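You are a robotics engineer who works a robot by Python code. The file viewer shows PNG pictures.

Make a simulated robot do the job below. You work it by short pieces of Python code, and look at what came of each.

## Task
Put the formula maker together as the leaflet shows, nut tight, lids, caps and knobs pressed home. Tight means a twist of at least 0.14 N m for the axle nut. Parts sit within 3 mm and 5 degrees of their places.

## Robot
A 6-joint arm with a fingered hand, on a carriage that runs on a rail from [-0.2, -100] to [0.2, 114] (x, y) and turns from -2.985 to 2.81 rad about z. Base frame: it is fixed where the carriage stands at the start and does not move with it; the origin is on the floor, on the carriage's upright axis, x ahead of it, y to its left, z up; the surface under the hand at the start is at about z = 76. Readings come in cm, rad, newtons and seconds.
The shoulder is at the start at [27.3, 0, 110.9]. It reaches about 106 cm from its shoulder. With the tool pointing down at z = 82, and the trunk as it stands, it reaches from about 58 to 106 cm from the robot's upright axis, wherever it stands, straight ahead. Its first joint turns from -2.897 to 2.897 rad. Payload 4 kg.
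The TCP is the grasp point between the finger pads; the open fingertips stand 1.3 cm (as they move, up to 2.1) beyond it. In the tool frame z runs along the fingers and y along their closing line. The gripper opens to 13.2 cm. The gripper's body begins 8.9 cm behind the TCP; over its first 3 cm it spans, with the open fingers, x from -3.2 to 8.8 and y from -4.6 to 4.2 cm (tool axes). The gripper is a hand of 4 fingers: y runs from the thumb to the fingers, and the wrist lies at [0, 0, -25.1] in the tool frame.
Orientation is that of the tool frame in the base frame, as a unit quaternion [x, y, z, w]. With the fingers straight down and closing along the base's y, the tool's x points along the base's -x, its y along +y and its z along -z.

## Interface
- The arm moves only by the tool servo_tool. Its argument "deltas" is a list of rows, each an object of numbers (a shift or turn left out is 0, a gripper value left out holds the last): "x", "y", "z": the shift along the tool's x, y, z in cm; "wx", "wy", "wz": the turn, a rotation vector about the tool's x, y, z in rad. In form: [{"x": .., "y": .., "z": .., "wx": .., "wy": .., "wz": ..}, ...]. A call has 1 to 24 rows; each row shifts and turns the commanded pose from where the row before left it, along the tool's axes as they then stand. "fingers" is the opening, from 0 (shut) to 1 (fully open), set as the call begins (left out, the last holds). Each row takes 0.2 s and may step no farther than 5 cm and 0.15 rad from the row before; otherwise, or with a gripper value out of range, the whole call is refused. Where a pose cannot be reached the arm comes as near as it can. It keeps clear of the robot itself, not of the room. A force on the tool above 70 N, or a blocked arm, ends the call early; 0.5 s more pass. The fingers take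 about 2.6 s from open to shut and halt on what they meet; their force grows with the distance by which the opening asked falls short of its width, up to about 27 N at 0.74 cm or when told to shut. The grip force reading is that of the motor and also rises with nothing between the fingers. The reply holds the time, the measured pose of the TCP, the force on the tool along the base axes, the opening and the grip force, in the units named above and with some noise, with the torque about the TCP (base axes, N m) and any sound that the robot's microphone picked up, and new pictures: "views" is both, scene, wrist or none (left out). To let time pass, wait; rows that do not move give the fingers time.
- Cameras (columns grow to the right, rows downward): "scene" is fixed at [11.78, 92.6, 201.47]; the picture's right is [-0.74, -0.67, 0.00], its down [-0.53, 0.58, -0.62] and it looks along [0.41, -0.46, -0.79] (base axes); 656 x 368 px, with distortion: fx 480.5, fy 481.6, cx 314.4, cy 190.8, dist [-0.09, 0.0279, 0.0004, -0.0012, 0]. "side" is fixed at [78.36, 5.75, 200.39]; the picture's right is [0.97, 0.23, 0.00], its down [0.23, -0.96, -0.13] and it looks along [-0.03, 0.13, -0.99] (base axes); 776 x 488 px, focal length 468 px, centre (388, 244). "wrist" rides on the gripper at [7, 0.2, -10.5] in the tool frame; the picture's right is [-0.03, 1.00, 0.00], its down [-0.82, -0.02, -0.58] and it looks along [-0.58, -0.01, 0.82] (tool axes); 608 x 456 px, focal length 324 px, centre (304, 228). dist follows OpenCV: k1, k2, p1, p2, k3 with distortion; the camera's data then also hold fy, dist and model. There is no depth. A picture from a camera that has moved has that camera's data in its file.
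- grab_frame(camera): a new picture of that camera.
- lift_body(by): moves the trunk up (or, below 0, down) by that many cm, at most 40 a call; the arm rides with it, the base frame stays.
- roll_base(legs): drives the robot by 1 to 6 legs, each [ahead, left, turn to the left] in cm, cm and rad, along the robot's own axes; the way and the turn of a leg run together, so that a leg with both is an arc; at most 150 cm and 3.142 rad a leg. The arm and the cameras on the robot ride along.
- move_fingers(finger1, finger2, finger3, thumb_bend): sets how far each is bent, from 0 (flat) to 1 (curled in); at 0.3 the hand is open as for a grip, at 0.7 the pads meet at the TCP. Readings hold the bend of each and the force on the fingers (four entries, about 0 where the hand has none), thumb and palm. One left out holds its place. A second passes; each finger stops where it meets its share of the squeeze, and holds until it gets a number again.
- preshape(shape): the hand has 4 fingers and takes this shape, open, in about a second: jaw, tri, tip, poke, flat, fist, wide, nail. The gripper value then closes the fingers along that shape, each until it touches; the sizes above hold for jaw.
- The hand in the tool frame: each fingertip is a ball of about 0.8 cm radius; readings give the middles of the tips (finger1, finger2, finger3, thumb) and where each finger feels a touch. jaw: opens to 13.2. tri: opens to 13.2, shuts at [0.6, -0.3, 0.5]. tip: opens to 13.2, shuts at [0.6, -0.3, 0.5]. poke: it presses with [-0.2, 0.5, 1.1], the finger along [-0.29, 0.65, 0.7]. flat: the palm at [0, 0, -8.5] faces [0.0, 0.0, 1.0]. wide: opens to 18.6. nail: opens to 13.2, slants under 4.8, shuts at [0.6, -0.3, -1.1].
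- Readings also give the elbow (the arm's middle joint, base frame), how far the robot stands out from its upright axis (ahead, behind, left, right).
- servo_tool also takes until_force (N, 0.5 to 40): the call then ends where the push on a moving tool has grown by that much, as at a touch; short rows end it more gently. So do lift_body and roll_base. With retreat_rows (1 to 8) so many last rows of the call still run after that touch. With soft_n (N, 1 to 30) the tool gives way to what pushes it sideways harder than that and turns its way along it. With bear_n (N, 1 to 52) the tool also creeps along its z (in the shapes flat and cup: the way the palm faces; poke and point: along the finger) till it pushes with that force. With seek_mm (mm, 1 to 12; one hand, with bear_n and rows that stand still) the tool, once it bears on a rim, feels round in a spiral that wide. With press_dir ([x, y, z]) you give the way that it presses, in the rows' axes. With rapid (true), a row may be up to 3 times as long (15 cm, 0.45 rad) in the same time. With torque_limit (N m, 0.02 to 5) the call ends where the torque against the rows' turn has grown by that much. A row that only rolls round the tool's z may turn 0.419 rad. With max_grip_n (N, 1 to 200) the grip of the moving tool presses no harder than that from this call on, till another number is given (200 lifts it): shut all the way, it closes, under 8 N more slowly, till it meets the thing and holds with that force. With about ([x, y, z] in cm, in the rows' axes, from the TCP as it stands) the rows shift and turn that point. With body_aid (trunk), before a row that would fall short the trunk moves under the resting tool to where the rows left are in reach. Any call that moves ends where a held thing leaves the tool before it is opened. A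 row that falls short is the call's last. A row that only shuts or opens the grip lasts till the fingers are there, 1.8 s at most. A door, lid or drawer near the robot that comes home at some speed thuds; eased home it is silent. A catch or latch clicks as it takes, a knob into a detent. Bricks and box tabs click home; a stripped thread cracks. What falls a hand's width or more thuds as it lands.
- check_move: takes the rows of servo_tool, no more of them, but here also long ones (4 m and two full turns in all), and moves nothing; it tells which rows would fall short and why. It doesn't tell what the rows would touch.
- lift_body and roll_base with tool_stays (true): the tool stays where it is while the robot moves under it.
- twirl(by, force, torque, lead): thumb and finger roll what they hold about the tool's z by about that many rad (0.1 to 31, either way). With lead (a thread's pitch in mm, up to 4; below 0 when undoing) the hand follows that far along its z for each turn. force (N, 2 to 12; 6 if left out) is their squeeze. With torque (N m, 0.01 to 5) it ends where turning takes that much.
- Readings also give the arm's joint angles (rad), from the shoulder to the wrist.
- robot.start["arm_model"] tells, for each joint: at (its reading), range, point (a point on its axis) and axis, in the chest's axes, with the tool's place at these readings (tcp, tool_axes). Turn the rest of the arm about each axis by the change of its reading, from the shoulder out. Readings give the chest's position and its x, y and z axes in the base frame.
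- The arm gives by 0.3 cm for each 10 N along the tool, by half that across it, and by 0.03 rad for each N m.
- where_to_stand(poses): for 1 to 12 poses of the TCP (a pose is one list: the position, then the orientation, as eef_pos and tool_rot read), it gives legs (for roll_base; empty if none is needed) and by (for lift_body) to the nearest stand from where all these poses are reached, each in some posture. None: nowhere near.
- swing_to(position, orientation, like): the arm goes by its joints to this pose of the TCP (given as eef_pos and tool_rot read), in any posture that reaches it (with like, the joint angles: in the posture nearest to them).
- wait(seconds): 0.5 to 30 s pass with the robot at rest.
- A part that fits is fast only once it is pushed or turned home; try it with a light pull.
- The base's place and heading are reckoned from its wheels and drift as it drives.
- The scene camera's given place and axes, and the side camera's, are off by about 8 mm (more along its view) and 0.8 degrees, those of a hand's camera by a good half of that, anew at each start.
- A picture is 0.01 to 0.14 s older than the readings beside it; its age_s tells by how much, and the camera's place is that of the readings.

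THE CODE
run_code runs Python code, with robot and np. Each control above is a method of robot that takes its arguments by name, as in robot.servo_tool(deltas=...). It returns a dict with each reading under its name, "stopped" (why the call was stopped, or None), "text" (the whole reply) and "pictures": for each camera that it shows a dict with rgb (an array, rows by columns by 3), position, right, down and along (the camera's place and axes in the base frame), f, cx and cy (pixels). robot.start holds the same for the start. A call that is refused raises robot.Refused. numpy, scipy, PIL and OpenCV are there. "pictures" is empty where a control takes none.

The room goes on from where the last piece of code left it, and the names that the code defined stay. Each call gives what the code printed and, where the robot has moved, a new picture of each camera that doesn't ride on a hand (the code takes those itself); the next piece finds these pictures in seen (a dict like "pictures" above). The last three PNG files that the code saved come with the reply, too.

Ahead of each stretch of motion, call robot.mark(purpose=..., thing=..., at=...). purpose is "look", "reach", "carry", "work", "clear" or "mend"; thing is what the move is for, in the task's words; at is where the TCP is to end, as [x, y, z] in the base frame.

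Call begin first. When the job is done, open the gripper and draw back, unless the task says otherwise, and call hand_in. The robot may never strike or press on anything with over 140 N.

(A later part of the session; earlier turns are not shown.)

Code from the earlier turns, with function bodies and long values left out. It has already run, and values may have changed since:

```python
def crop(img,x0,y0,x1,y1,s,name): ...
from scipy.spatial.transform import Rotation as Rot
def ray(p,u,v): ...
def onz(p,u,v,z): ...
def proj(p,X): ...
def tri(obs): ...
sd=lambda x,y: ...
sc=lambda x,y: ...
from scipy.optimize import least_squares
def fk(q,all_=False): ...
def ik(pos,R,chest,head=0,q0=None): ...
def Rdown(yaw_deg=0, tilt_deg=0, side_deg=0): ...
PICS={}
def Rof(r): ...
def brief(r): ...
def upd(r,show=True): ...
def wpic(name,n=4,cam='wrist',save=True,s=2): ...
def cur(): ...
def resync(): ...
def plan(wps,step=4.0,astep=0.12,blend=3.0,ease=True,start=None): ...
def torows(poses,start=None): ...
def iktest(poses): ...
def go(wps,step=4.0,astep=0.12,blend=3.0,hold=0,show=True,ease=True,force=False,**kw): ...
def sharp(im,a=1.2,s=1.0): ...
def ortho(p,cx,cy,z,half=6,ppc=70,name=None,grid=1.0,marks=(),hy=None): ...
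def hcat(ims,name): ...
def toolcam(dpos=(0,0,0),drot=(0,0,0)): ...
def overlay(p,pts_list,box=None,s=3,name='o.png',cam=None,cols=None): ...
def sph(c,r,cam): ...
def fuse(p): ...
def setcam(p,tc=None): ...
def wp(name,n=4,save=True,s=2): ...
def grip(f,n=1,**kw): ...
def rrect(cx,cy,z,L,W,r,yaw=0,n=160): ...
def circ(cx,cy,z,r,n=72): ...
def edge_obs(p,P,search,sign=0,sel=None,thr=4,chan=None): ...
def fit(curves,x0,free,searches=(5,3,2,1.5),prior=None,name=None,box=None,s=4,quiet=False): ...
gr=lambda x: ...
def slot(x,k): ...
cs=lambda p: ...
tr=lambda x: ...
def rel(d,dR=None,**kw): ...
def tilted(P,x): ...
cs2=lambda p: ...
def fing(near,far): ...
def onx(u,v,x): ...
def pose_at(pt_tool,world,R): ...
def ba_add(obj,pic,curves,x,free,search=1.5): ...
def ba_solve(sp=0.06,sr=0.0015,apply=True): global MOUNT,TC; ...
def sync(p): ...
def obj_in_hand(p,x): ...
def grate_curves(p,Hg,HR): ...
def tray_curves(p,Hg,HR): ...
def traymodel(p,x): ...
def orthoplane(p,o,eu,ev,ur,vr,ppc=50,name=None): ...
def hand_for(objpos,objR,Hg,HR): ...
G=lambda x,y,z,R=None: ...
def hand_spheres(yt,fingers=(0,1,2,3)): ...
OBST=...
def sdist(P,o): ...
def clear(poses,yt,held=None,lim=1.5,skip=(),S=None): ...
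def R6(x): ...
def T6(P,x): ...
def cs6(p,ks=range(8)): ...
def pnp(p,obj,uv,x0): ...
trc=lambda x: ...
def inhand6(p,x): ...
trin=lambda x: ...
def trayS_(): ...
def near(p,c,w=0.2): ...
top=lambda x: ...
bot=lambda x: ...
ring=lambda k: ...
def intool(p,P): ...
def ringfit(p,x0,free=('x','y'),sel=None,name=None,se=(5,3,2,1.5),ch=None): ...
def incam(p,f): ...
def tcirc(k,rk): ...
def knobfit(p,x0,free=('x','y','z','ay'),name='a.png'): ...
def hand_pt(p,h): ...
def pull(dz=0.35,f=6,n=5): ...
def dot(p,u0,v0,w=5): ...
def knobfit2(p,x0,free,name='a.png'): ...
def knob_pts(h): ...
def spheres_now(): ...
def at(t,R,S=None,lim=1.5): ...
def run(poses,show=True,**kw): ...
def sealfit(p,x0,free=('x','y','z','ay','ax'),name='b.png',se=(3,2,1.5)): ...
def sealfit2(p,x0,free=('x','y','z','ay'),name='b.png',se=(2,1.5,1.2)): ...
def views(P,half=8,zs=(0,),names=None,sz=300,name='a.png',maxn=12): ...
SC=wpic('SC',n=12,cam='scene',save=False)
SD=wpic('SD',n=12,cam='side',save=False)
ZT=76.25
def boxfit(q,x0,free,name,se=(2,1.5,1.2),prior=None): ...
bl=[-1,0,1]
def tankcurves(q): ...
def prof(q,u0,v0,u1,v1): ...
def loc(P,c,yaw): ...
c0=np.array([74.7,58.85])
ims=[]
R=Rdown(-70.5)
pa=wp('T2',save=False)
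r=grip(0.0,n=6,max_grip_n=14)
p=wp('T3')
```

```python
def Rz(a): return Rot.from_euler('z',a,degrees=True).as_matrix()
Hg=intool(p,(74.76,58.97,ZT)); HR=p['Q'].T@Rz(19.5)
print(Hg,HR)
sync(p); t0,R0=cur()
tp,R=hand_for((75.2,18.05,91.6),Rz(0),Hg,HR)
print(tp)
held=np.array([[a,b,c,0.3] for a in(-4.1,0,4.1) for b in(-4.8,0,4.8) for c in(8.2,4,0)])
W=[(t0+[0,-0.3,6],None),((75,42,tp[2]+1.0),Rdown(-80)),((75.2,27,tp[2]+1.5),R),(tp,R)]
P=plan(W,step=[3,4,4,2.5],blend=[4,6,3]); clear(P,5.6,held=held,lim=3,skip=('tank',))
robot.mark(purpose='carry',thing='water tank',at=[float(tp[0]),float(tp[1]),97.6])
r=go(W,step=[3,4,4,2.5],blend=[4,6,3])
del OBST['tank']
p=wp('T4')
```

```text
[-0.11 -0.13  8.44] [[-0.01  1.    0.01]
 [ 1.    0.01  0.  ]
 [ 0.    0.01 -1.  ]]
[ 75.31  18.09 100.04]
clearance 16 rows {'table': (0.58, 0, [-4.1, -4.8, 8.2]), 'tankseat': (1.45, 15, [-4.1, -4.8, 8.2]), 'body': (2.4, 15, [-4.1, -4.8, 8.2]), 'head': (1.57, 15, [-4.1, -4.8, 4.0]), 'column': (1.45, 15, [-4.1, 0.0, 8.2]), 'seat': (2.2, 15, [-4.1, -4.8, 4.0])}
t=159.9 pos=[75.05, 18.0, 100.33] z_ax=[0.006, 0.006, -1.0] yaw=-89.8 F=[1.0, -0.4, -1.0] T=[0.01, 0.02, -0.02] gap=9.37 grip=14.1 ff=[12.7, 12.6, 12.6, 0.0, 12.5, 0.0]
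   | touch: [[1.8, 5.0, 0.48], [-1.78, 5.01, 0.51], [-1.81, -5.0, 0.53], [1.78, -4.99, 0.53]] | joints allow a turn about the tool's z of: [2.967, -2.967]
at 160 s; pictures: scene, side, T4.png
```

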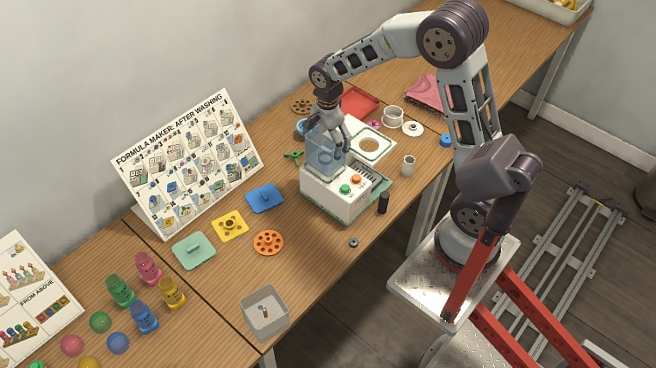

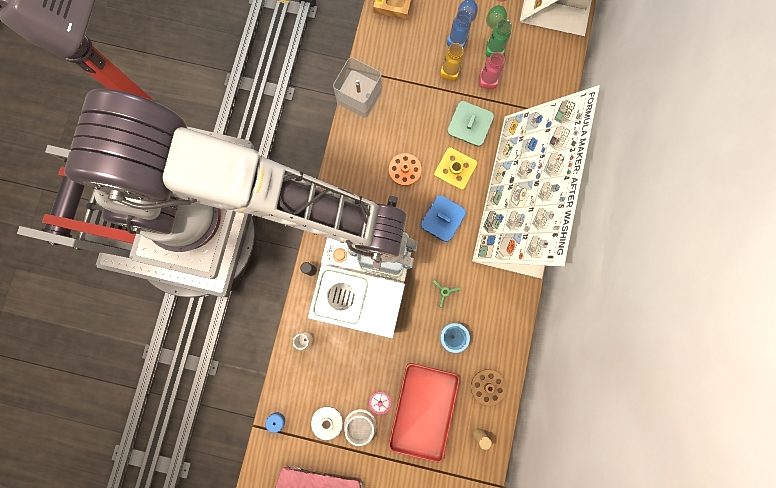

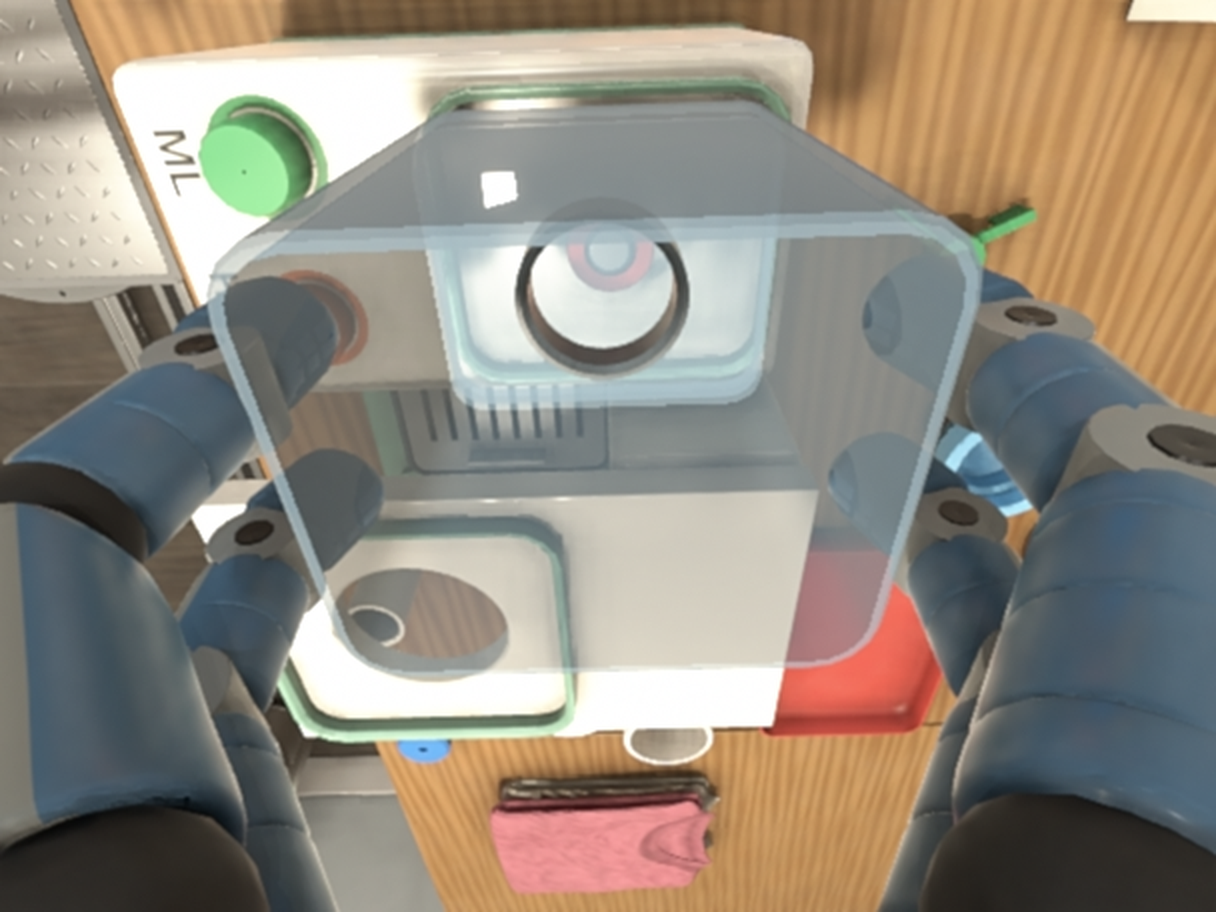

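```python
c=hand_pt(p,Hg); Ro=p['Q']@HR
print(c,Rot.from_matrix(Ro).as_euler('xyz',degrees=True))
tb=rrect(0,0,0,10.2,8.72,1.3)@Ro.T+c
overlay(p,[rrect(75.2,18.05,90.05,10.85,9.4,1.6),tb,circ(75.16,18.12,89.85,1.39),circ(64.8,20.95,90.85,1.3)],(90,20,420,220),4.5,'a.png')
print(onz(p,303.5,42,90.05),onz(p,304.5,127.5,89.95))
```

```text
[74.91 17.92 91.88] [-0.26 -0.17 -0.15]
[75.29 22.66 90.05] [75.22 17.88 89.95]
at 160 s; pictures: a.png
```

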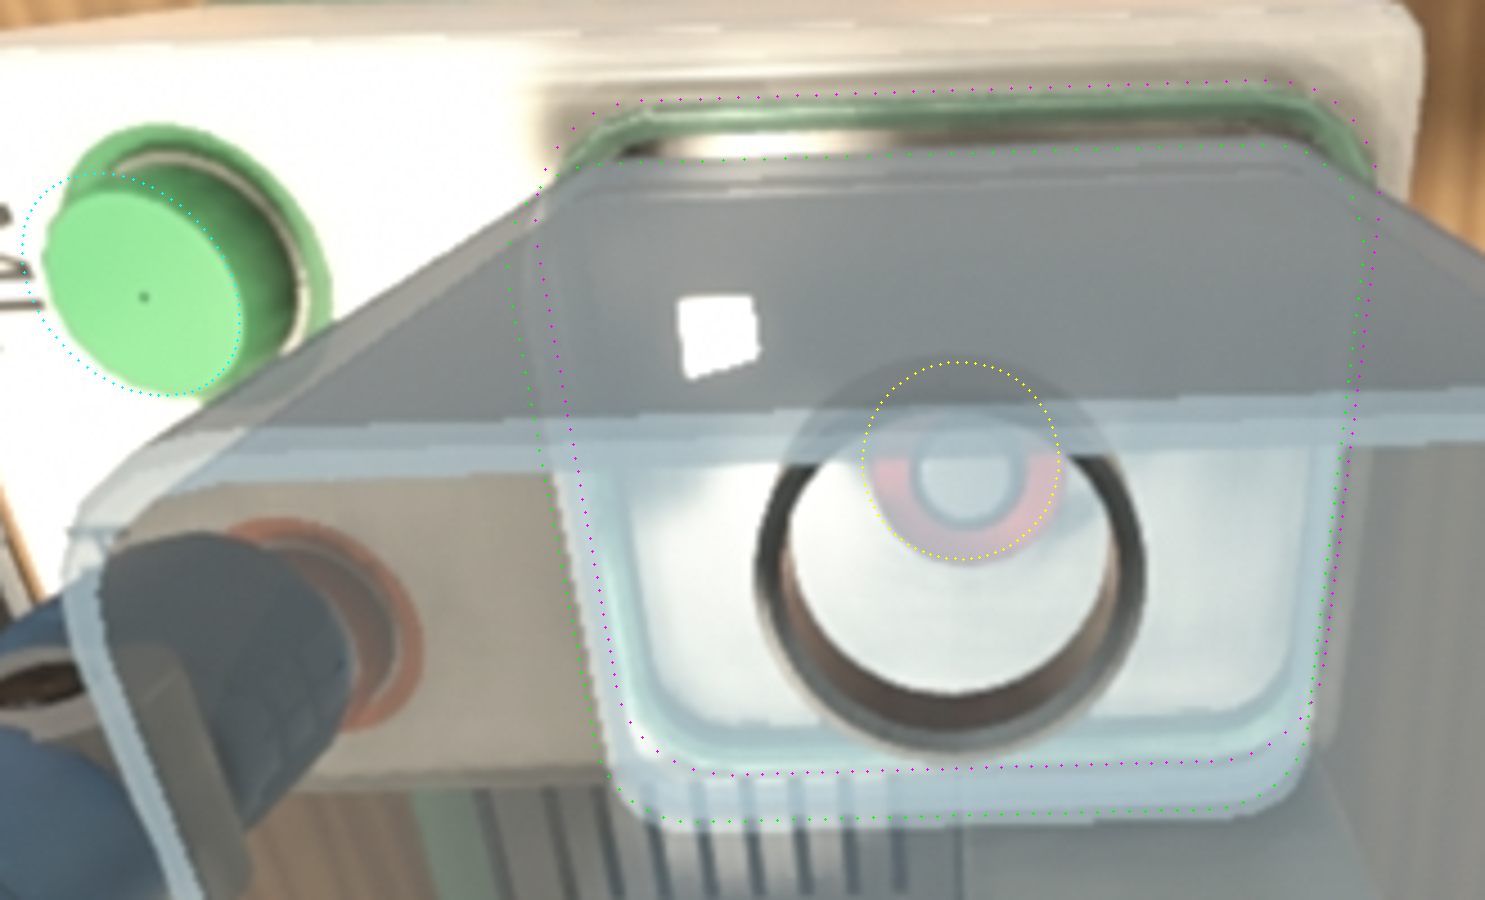

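```python
def ringcurves(q,tf=lambda P,x:P):
    return [dict(p=q,f=lambda x:tf(circ(x['x'],x['y'],x['z0'],x['ri']),x),sign=-1,sel=near(q,-1,0.25)),
            dict(p=q,f=lambda x:tf(circ(x['x'],x['y'],x['z1'],x['ri']),x),sign=-1,sel=near(q,1,0.25))]
T1,T2=PICS['T1'],PICS['T2']
rg=fit(ringcurves(T1)+ringcurves(T2),dict(x=74.75,y=59.0,z0=ZT+0.5,z1=ZT+1.7,ri=2.0),['x','y','z0','z1','ri'],(3,2,1.5),name='b.png')
# rim points in T2
prof(T2,304,104,304,126); prof(T2,270,329,270,341); prof(T2,100,150,114,150); prof(T2,478,150,492,150); prof(T2,304,46,304,58);prof(T2,304,190,304,208)
```

```text
{'x': 74.852, 'y': 58.775, 'z0': 76.452, 'z1': 77.415, 'ri': 2.044} n [31, 31, 30, 28] med 0.19
104:122/132 105:122/132 106:122/133 107:120/131 108:118/130 109:120/137 110:135/156 111:143/168 112:149/175 113:149/175 114:152/178 115:160/185 116:161/187 117:160/186 118:162/188 119:162/187 120:162/187 121:164/186 122:168/187 123:170/188 124:170/187 125:170/187 126:170/187
329:102/114 330:105/111 331:114/107 332:145/118 333:190/146 334:219/160 335:235/149 336:245/119 337:250/92 338:254/84 339:254/86 340:246/94 341:218/90
100:68/101 101:84/114 102:124/151 103:144/171 104:142/171 105:139/168 106:140/170 107:139/170 108:142/172 109:136/161 110:102/119 111:85/96 112:89/96 113:89/96 114:89/95
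478:114/132 479:112/131 480:120/142 481:139/165 482:144/172 483:142/171 484:142/171 485:143/172 486:140/166 487:127/151 488:100/124 489:72/100 490:65/96 491:66/98 492:67/101
46:140/72 47:139/71 48:138/70 49:139/71 50:135/74 51:134/86 52:141/112 53:145/131 54:138/130 55:136/128 56:135/129 57:138/134 58:138/137
190:182/188 191:181/190 192:175/190 193:172/192 194:172/195 195:171/196 196:167/193 197:166/192 198:169/192 199:169/188 200:164/175 201:165/171 202:162/164 203:137/135 204:126/122 205:129/122 206:128/122 207:130/124 208:129/123
at 160 s; pictures: b.png
```

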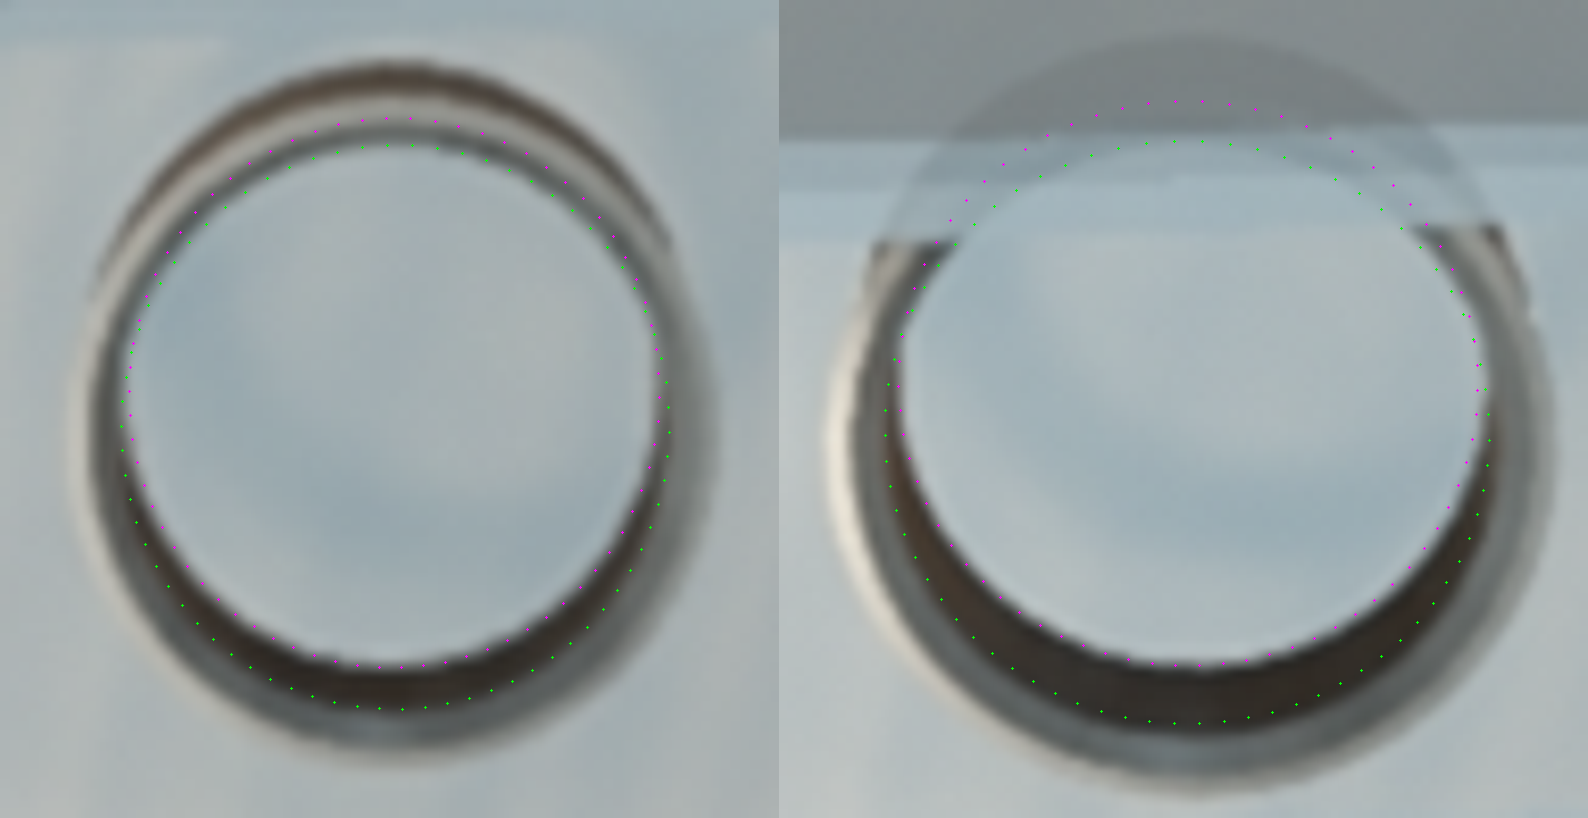

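```python
obs=[(T1,192,100.5,'top','L-'),(T1,212.8,200.5,'top','L-'),(T1,423.8,100.5,'top','L+'),(T1,405.3,200.5,'top','L+'),(T1,304.5,59.3,'top','W+'),(T1,330.5,230.3,'top','W-'),(T1,304.5,34.4,'bot','W+'),
     (T2,102.1,150.5,'top','L-'),(T2,488.2,150.5,'top','L+'),(T2,304.5,110.4,'top','W+'),(T2,270.5,336.2,'top','W-'),(T2,304.5,52.4,'bot','W+')]
def res(v,fixL=None):
    x,y,h,L,W=v; o=[]
    for q,u,w,lv,s in obs:
        a=loc(onz(q,u,w,ZT+(h if lv=='top' else 0)),np.array([x,y]),19.5)
        o.append({'L-':a[0]+L/2,'L+':a[0]-L/2,'W+':a[1]-W/2,'W-':a[1]+W/2}[s])
    if fixL: o.append((L-fixL)*10)
    return o
for fl in (None,10.0):
    s=least_squares(res,[74.76,58.97,10.6,10.1,8.6],args=(fl,)); print(s.x,np.round(s.fun,2))
xs=s.x
rg=fit(ringcurves(T1)+ringcurves(T2),dict(x=xs[0],y=xs[1],z0=ZT+0.9,z1=ZT+1.9,ri=2.0),['z0','z1','ri'],(3,2,1.5))
```

```text
[74.77 59.01 10.69 10.12  8.68] [-0.01 -0.06 -0.02 -0.04 -0.03  0.01 -0.04  0.07  0.06  0.01 -0.01  0.06]
[74.75 59.07 10.8  10.    8.58] [-0.04 -0.08  0.   -0.01 -0.03 -0.03 -0.05  0.07  0.05  0.02  0.03  0.05  0.  ]
{'z0': 77.294, 'z1': 78.744, 'ri': 1.993} n [31, 30, 30, 20] med 0.51
at 160 s; pictures: none, as the robot has not moved
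```

```python
Hg=intool(PICS['T3'],(74.76,59.04,ZT)); c=hand_pt(p,Hg); print(Hg,c)
sync(p); t0,R0=cur()
d=np.array([75.24,17.97,0])-[c[0],c[1],0]
r=go([(t0+d+[0,0,-1.3],None)],step=0.7,ease=False)
p=wp('T5',save=False); c=hand_pt(p,Hg); Ro=p['Q']@HR; print(c,Rot.from_matrix(Ro).as_euler('xyz',degrees=True))
tb=rrect(0,0,0,10.05,8.6,1.3)@Ro.T+c
overlay(p,[rrect(75.24,17.97,90.05,10.7,9.25,1.6),tb,circ(75.2,17.97,89.85,1.39)],(190,25,420,220),6,'a.png')
```

```text
[-0.04 -0.11  8.44] [74.94 17.99 91.88]
t=160.5 pos=[75.33, 18.12, 98.89] z_ax=[0.006, 0.003, -1.0] yaw=-89.9 F=[0.6, 0.3, -1.4] T=[-0.03, 0.02, 0.01] gap=9.37 grip=13.4 ff=[12.7, 12.6, 12.7, 0.0, 12.5, 0.0]
   | touch: [[1.78, 5.05, 0.57], [-1.83, 4.97, 0.39], [-1.86, -5.02, 0.53], [1.8, -5.02, 0.37]] | joints allow a turn about the tool's z of: [2.967, -2.967]
[75.29 18.   90.49] [-0.32 -0.14 -0.19]
at 161 s; pictures: scene, side, a.png
```

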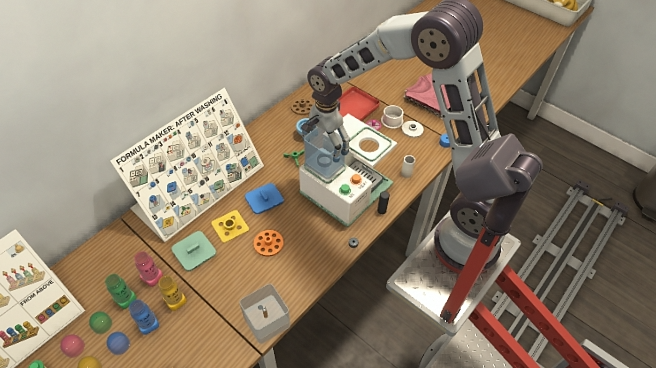

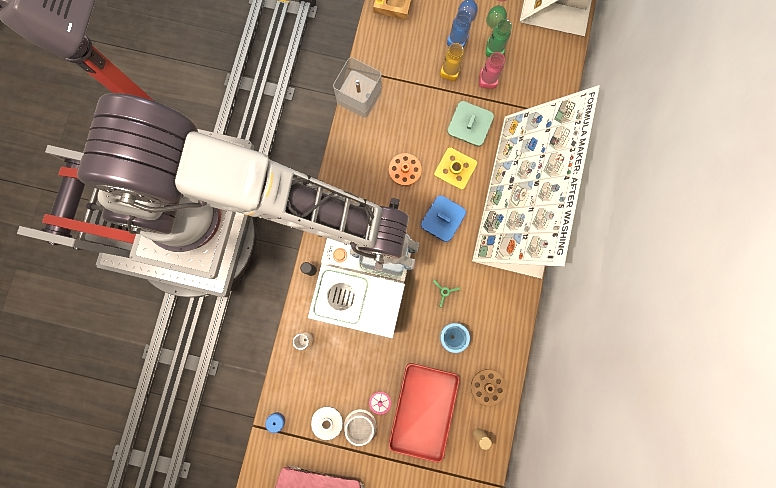

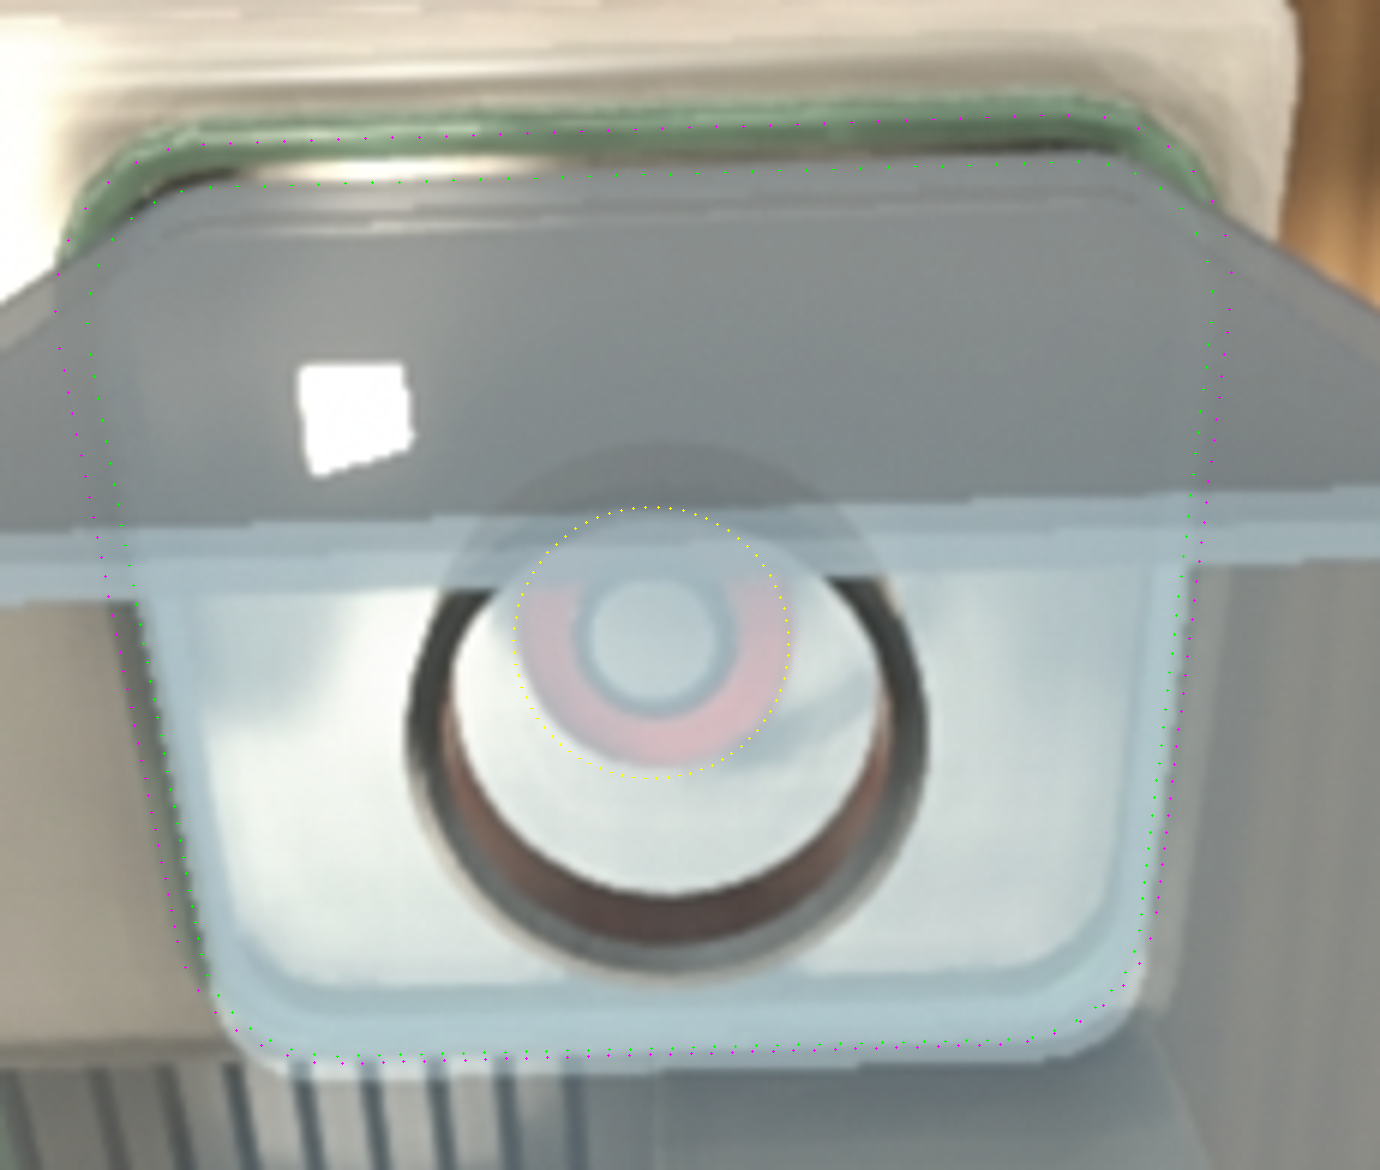

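```python
r=robot.servo_tool(deltas=[dict(x=0.06,y=-0.07,z=0.25)]+[dict(z=0.25)]*7,until_force=5); upd(r); resync()
p=wp('T6',save=False); c=hand_pt(p,Hg); Ro=p['Q']@HR; print(c,Rot.from_matrix(Ro).as_euler('xyz',degrees=True))
tb=rrect(0,0,0,10.05,8.6,1.3)@Ro.T+c
overlay(p,[tb],(190,25,420,220),6,'a.png')
```

```text
t=162.5 pos=[75.24, 18.17, 97.79] z_ax=[0.006, 0.003, -1.0] yaw=-89.9 F=[0.4, 0.4, -0.7] T=[0.0, 0.02, -0.05] gap=9.37 grip=14.3 ff=[12.9, 13.2, 13.5, 0.1, 12.5, 0.1] STOP:stopped in row 8: the force on the tool changed by as much as was asked; the commanded pose now lies on the row's line, as far along as the tool got
   | touch: [[1.83, 4.94, 0.47], [-1.76, 5.0, 0.5], [-1.85, -4.94, 0.5], [1.83, -4.94, 0.56]] | joints allow a turn about the tool's z of: [2.967, -2.967] | stopped in row 8: the force on the tool changed by as much as was asked; the commanded pose now lies on the row's line, as far along as the tool got
[75.16 18.01 89.34] [-0.33 -0.11 -0.27]
at 163 s; pictures: scene, side, a.png
```

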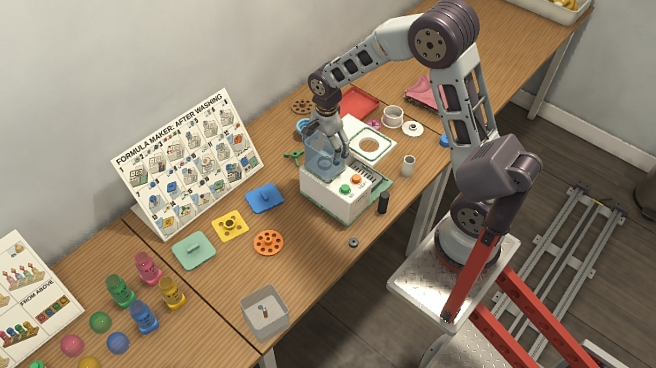

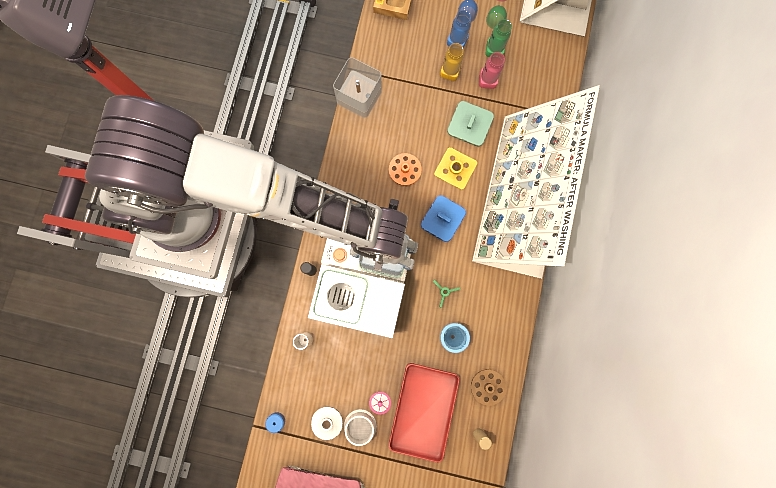

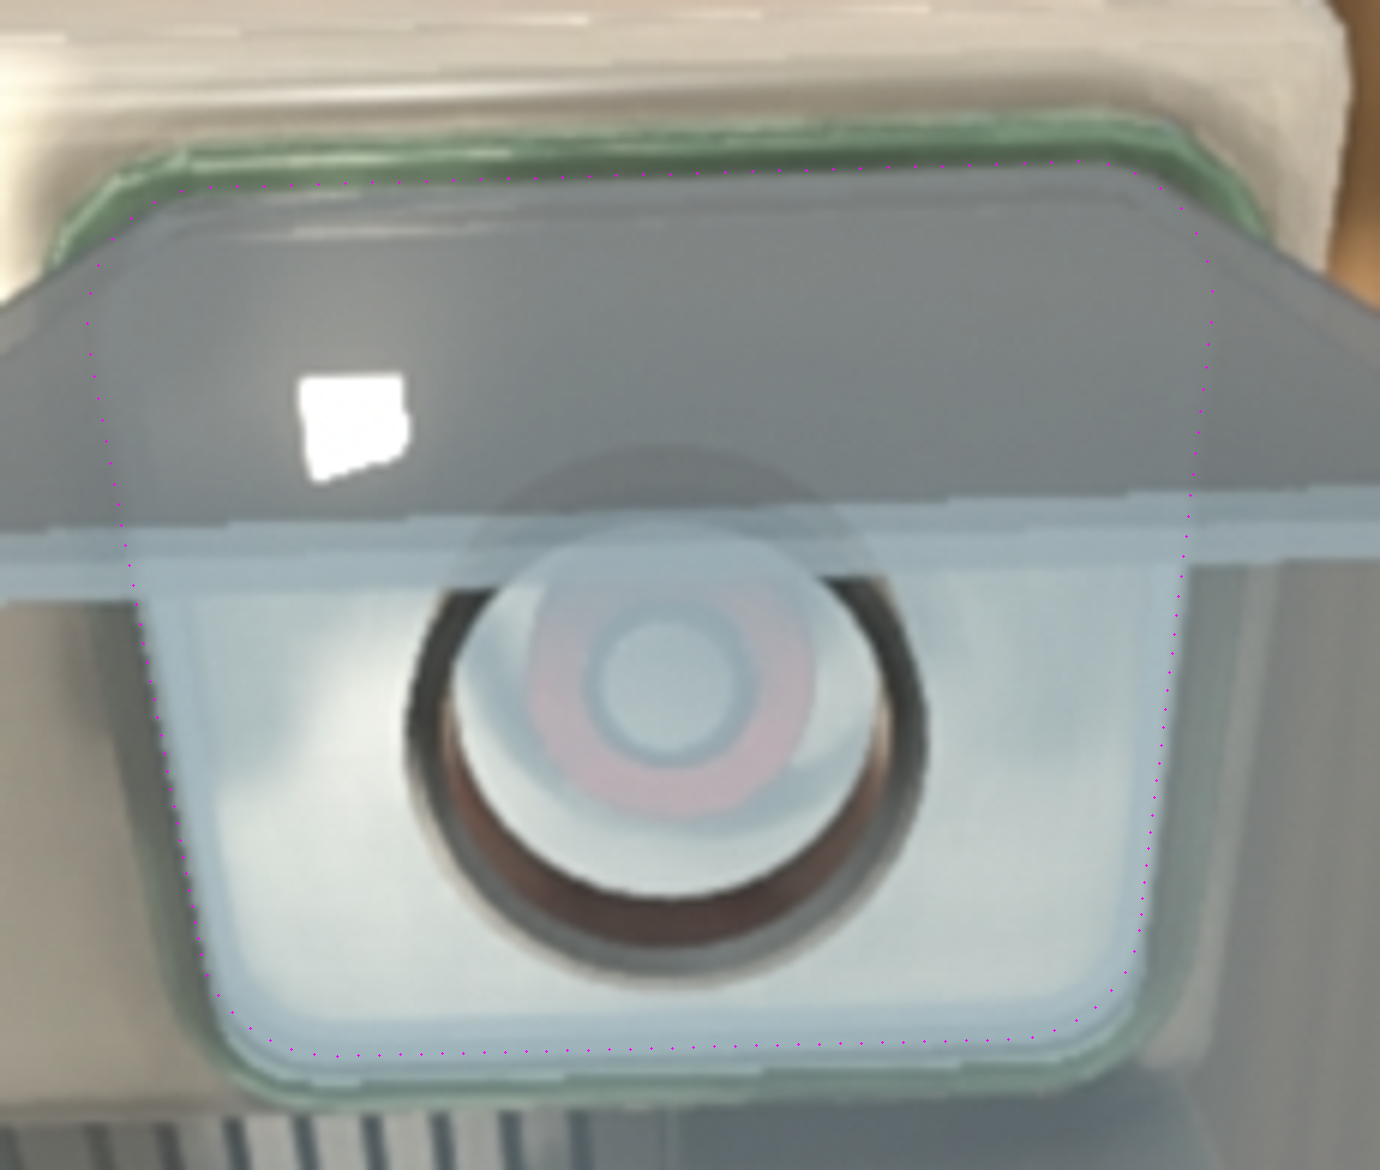

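```python
OBST['tank']=('b',(70.15,80.25),(13.75,22.35),(89.1,99.9))
robot.mark(purpose='clear',thing='water tank',at=[75.2,18.1,103])
r=robot.servo_tool(deltas=[dict(z=0.12),{},{}],fingers=0.88); upd(r); resync()
p=wp('T7',save=False); sync(p); t0,R0=cur()
R=Rdown(-50)
W=[(t0+[0,0,6],None),((70,9,104),Rdown(-80)),((59.0,-7.2,101),R),((59.95,-6.96,88.0),R)]
P=plan(W,step=[2.5,4,4,3.5],blend=[2,5,5]); clear(P,6.6,lim=3)
robot.mark(purpose='reach',thing='filter tube',at=[59.95,-6.96,83.6])
r=go(W[:2],step=[2.5,4],blend=[2],ease=False) if False else None
# lift with the fingers as they are, narrow them once above the rim
k=next(i for i,(t,_) in enumerate(P) if t[2]>102.5)
r=run(P[:k+1],show=False)
r=run(P[k+1:],fingers=0.42)
p=wp('U1')
overlay(PICS['T7'],[rrect(75.2,18.05,99.87,10.05,8.6,1.3)],None,2,'a.png')
```

```text
t=163.6 pos=[75.27, 18.23, 97.62] z_ax=[0.006, 0.003, -1.0] yaw=-89.9 F=[-0.4, -0.7, 0.1] T=[0.0, -0.01, 0.04] gap=10.52 grip=0.0 ff=[0.0, 0.0, 0.0, 0.1, 0.1, 0.0]
   | mean force: [-0.14, -1.01, 1.29] | joints allow a turn about the tool's z of: [2.967, -2.967]
clearance 15 rows {'tank': (0.46, 0, [-1.8, -6.6, -1.8]), 'head': (0.03, 12, [1.8, 6.6, -1.8]), 'seat': (1.09, 12, [1.8, 6.6, -1.8])}
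t=167.7 pos=[60.07, -6.74, 87.91] z_ax=[-0.002, 0.001, -1.0] yaw=-50.2 F=[0.4, 0.2, -0.8] T=[0.02, -0.03, 0.03] gap=5.5 grip=0.0 ff=[0.2, 0.1, 0.1, 0.0, 0.1, 0.0]
   | joints allow a turn about the tool's z of: [4.189, -1.571]
at 168 s; pictures: scene, side, U1.png, a.png
```

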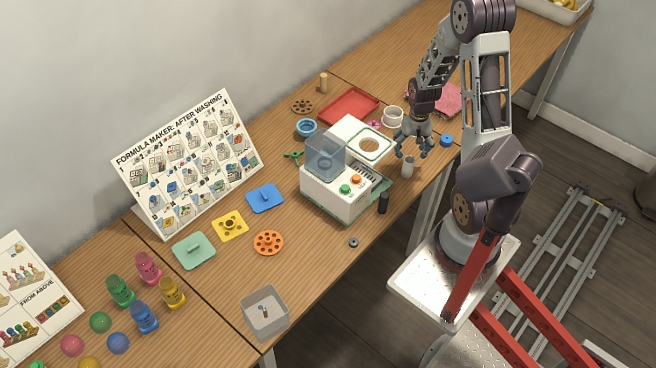

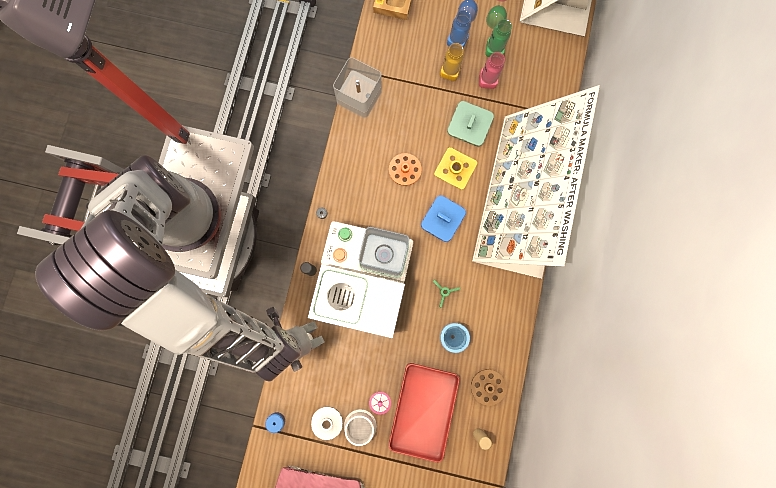

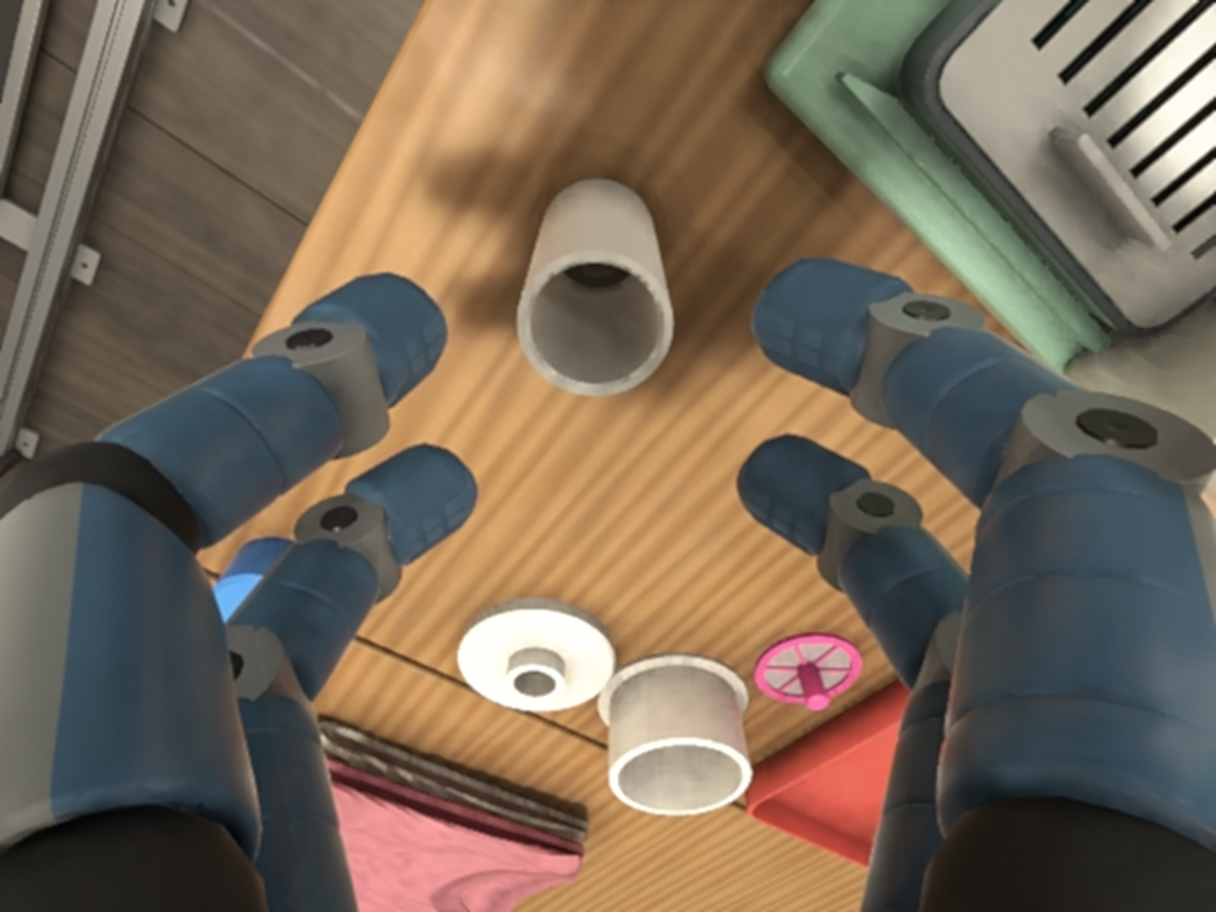

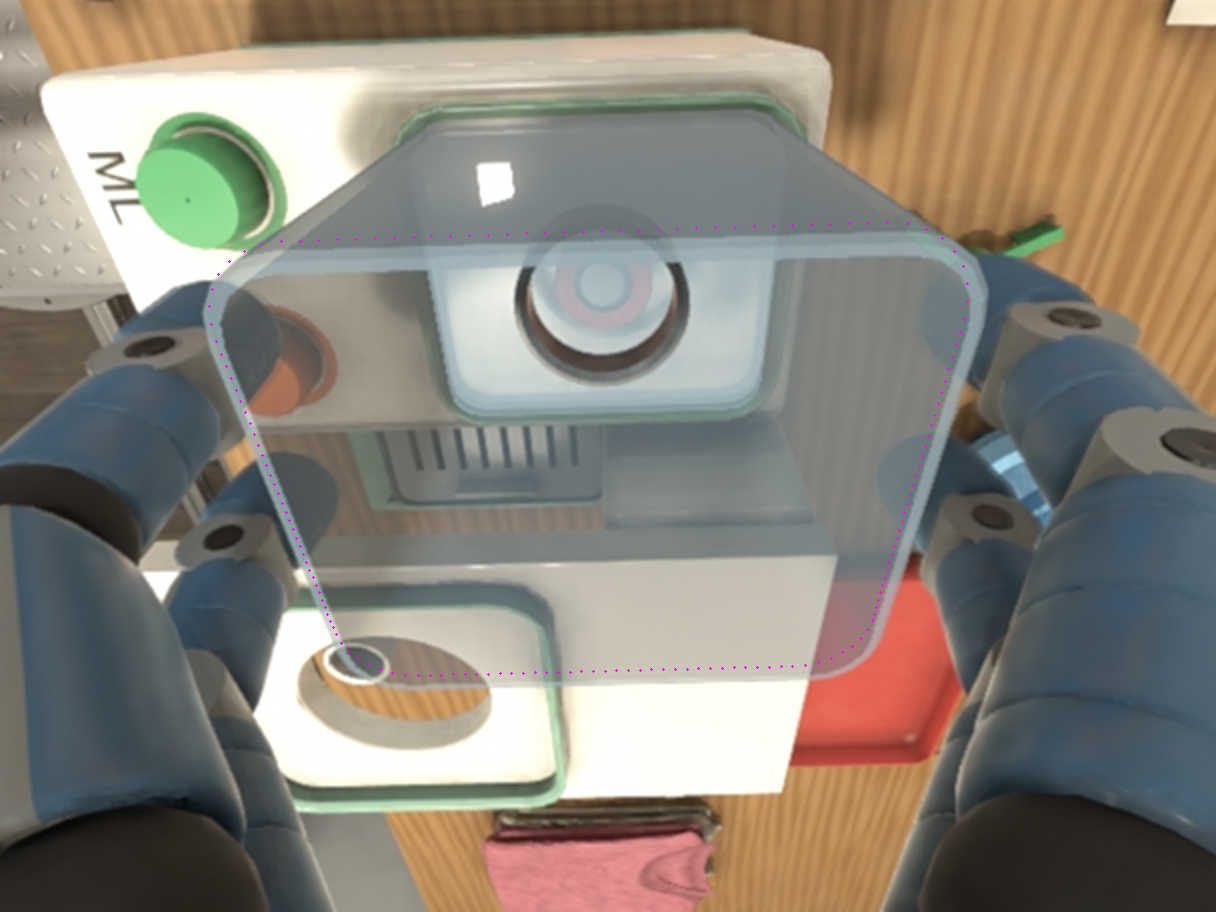

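```python
def tubecurves(q,ch=None):
    return [dict(p=q,f=lambda x:circ(x['x'],x['y'],x['z'],x['r']),chan=bl,sign=-1,sel=near(q,-1,-0.1)),
            dict(p=q,f=lambda x:circ(x['x'],x['y'],x['z'],x['ri']),sign=1),
            dict(p=q,f=lambda x:circ(x['x'],x['y'],ZT,x['r']),chan=bl,sign=-1,sel=near(q,1,0.3))]
tu=fit(tubecurves(p),dict(x=59.95,y=-6.96,z=83.45,r=1.8,ri=1.5),['x','y','z','r','ri'],(5,3,2,1.5),name='b.png')
T7=PICS['T7']
for h in (99.85,100.0,100.15):
    overlay(T7,[rrect(75.22,18.0,h,10.03,8.58,1.3)],None,2,None)
prof(T7,304,112,304,136); prof(T7,304,335,304,348); prof(T7,98,160,114,160); prof(T7,480,160,496,160)
```

```text
{'x': 59.915, 'y': -6.989, 'z': 83.291, 'r': 1.972, 'ri': 1.596} n [39, 65, 21] med 0.11
112:106/116 113:106/116 114:106/117 115:112/124 116:116/129 117:116/130 118:114/129 119:120/138 120:139/160 121:144/168 122:143/167 123:142/166 124:142/166 125:145/169 126:154/178 127:155/180 128:154/180 129:154/180 130:154/180 131:155/180 132:159/184 133:161/184 134:164/185 135:164/185 136:164/185
335:203/183 336:204/184 337:203/184 338:202/184 339:206/191 340:217/205 341:216/206 342:224/213 343:254/244 344:255/247 345:254/247 346:255/248 347:254/248 348:255/247
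98:64/94 99:62/92 100:62/90 101:86/111 102:130/154 103:143/167 104:140/165 105:138/163 106:138/163 107:138/164 108:140/165 109:135/158 110:108/125 111:84/95 112:81/88 113:82/88 114:83/88
480:108/125 481:108/125 482:106/124 483:106/126 484:118/140 485:137/162 486:141/167 487:140/166 488:140/166 489:139/164 490:134/156 491:121/142 492:90/112 493:64/89 494:62/89 495:63/92 496:63/92
at 168 s; pictures: b.png
```

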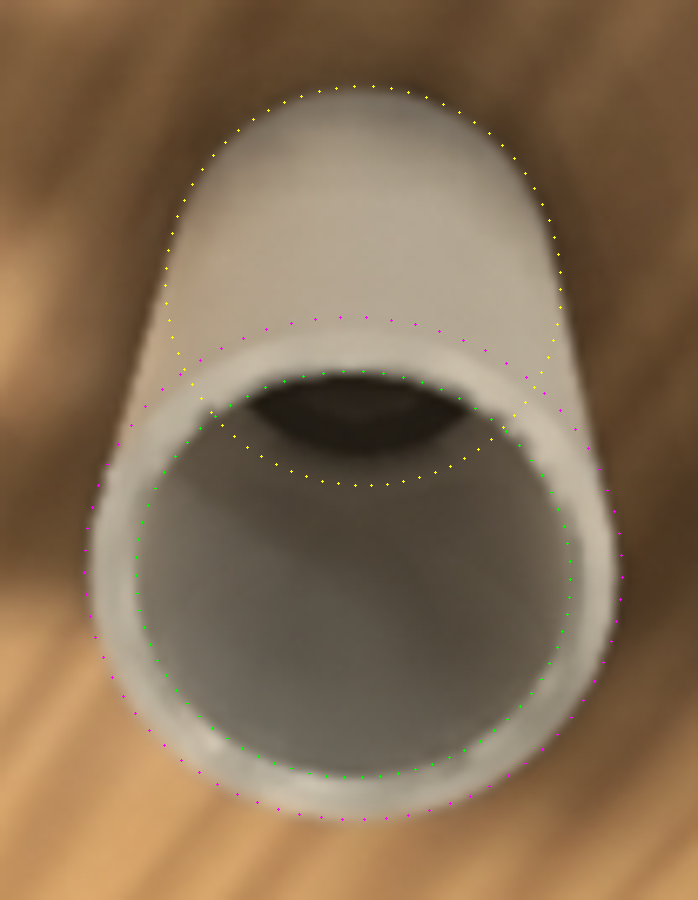

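```python
sync(p)
R=Rdown(-50)
r=go([((59.92,-6.99,83.45),R)],step=1.8,fingers=0.28)
p=wp('U2',save=False)
U1=PICS['U1']
tu=fit(tubecurves(U1)+tubecurves(p),tu,['x','y','z','r','ri'],(5,3,2,1.5),name='b.png')
tu2=fit(tubecurves(p),tu,['x','y','z'],(3,2,1.5))
print(intool(p,(tu['x'],tu['y'],tu['z'])),intool(p,(tu2['x'],tu2['y'],tu2['z'])))
```

```text
t=168.8 pos=[59.84, -7.0, 83.49] z_ax=[-0.001, 0.003, -1.0] yaw=-50.2 F=[1.0, -0.5, -0.1] T=[-0.01, -0.01, 0.05] gap=3.47 grip=0.1 ff=[0.0, 0.1, 0.0, 0.1, 0.1, 0.0]
   | joints allow a turn about the tool's z of: [4.363, -1.745]
{'x': 59.915, 'y': -6.99, 'z': 83.275, 'r': 1.978, 'ri': 1.601} n [39, 65, 21, 31, 62, 23] med 0.15
{'x': 59.908, 'y': -6.981, 'z': 83.288} n [31, 63, 23] med 0.15
[0.08 0.07 0.2 ] [0.09 0.07 0.19]
at 169 s; pictures: scene, side, b.png
```

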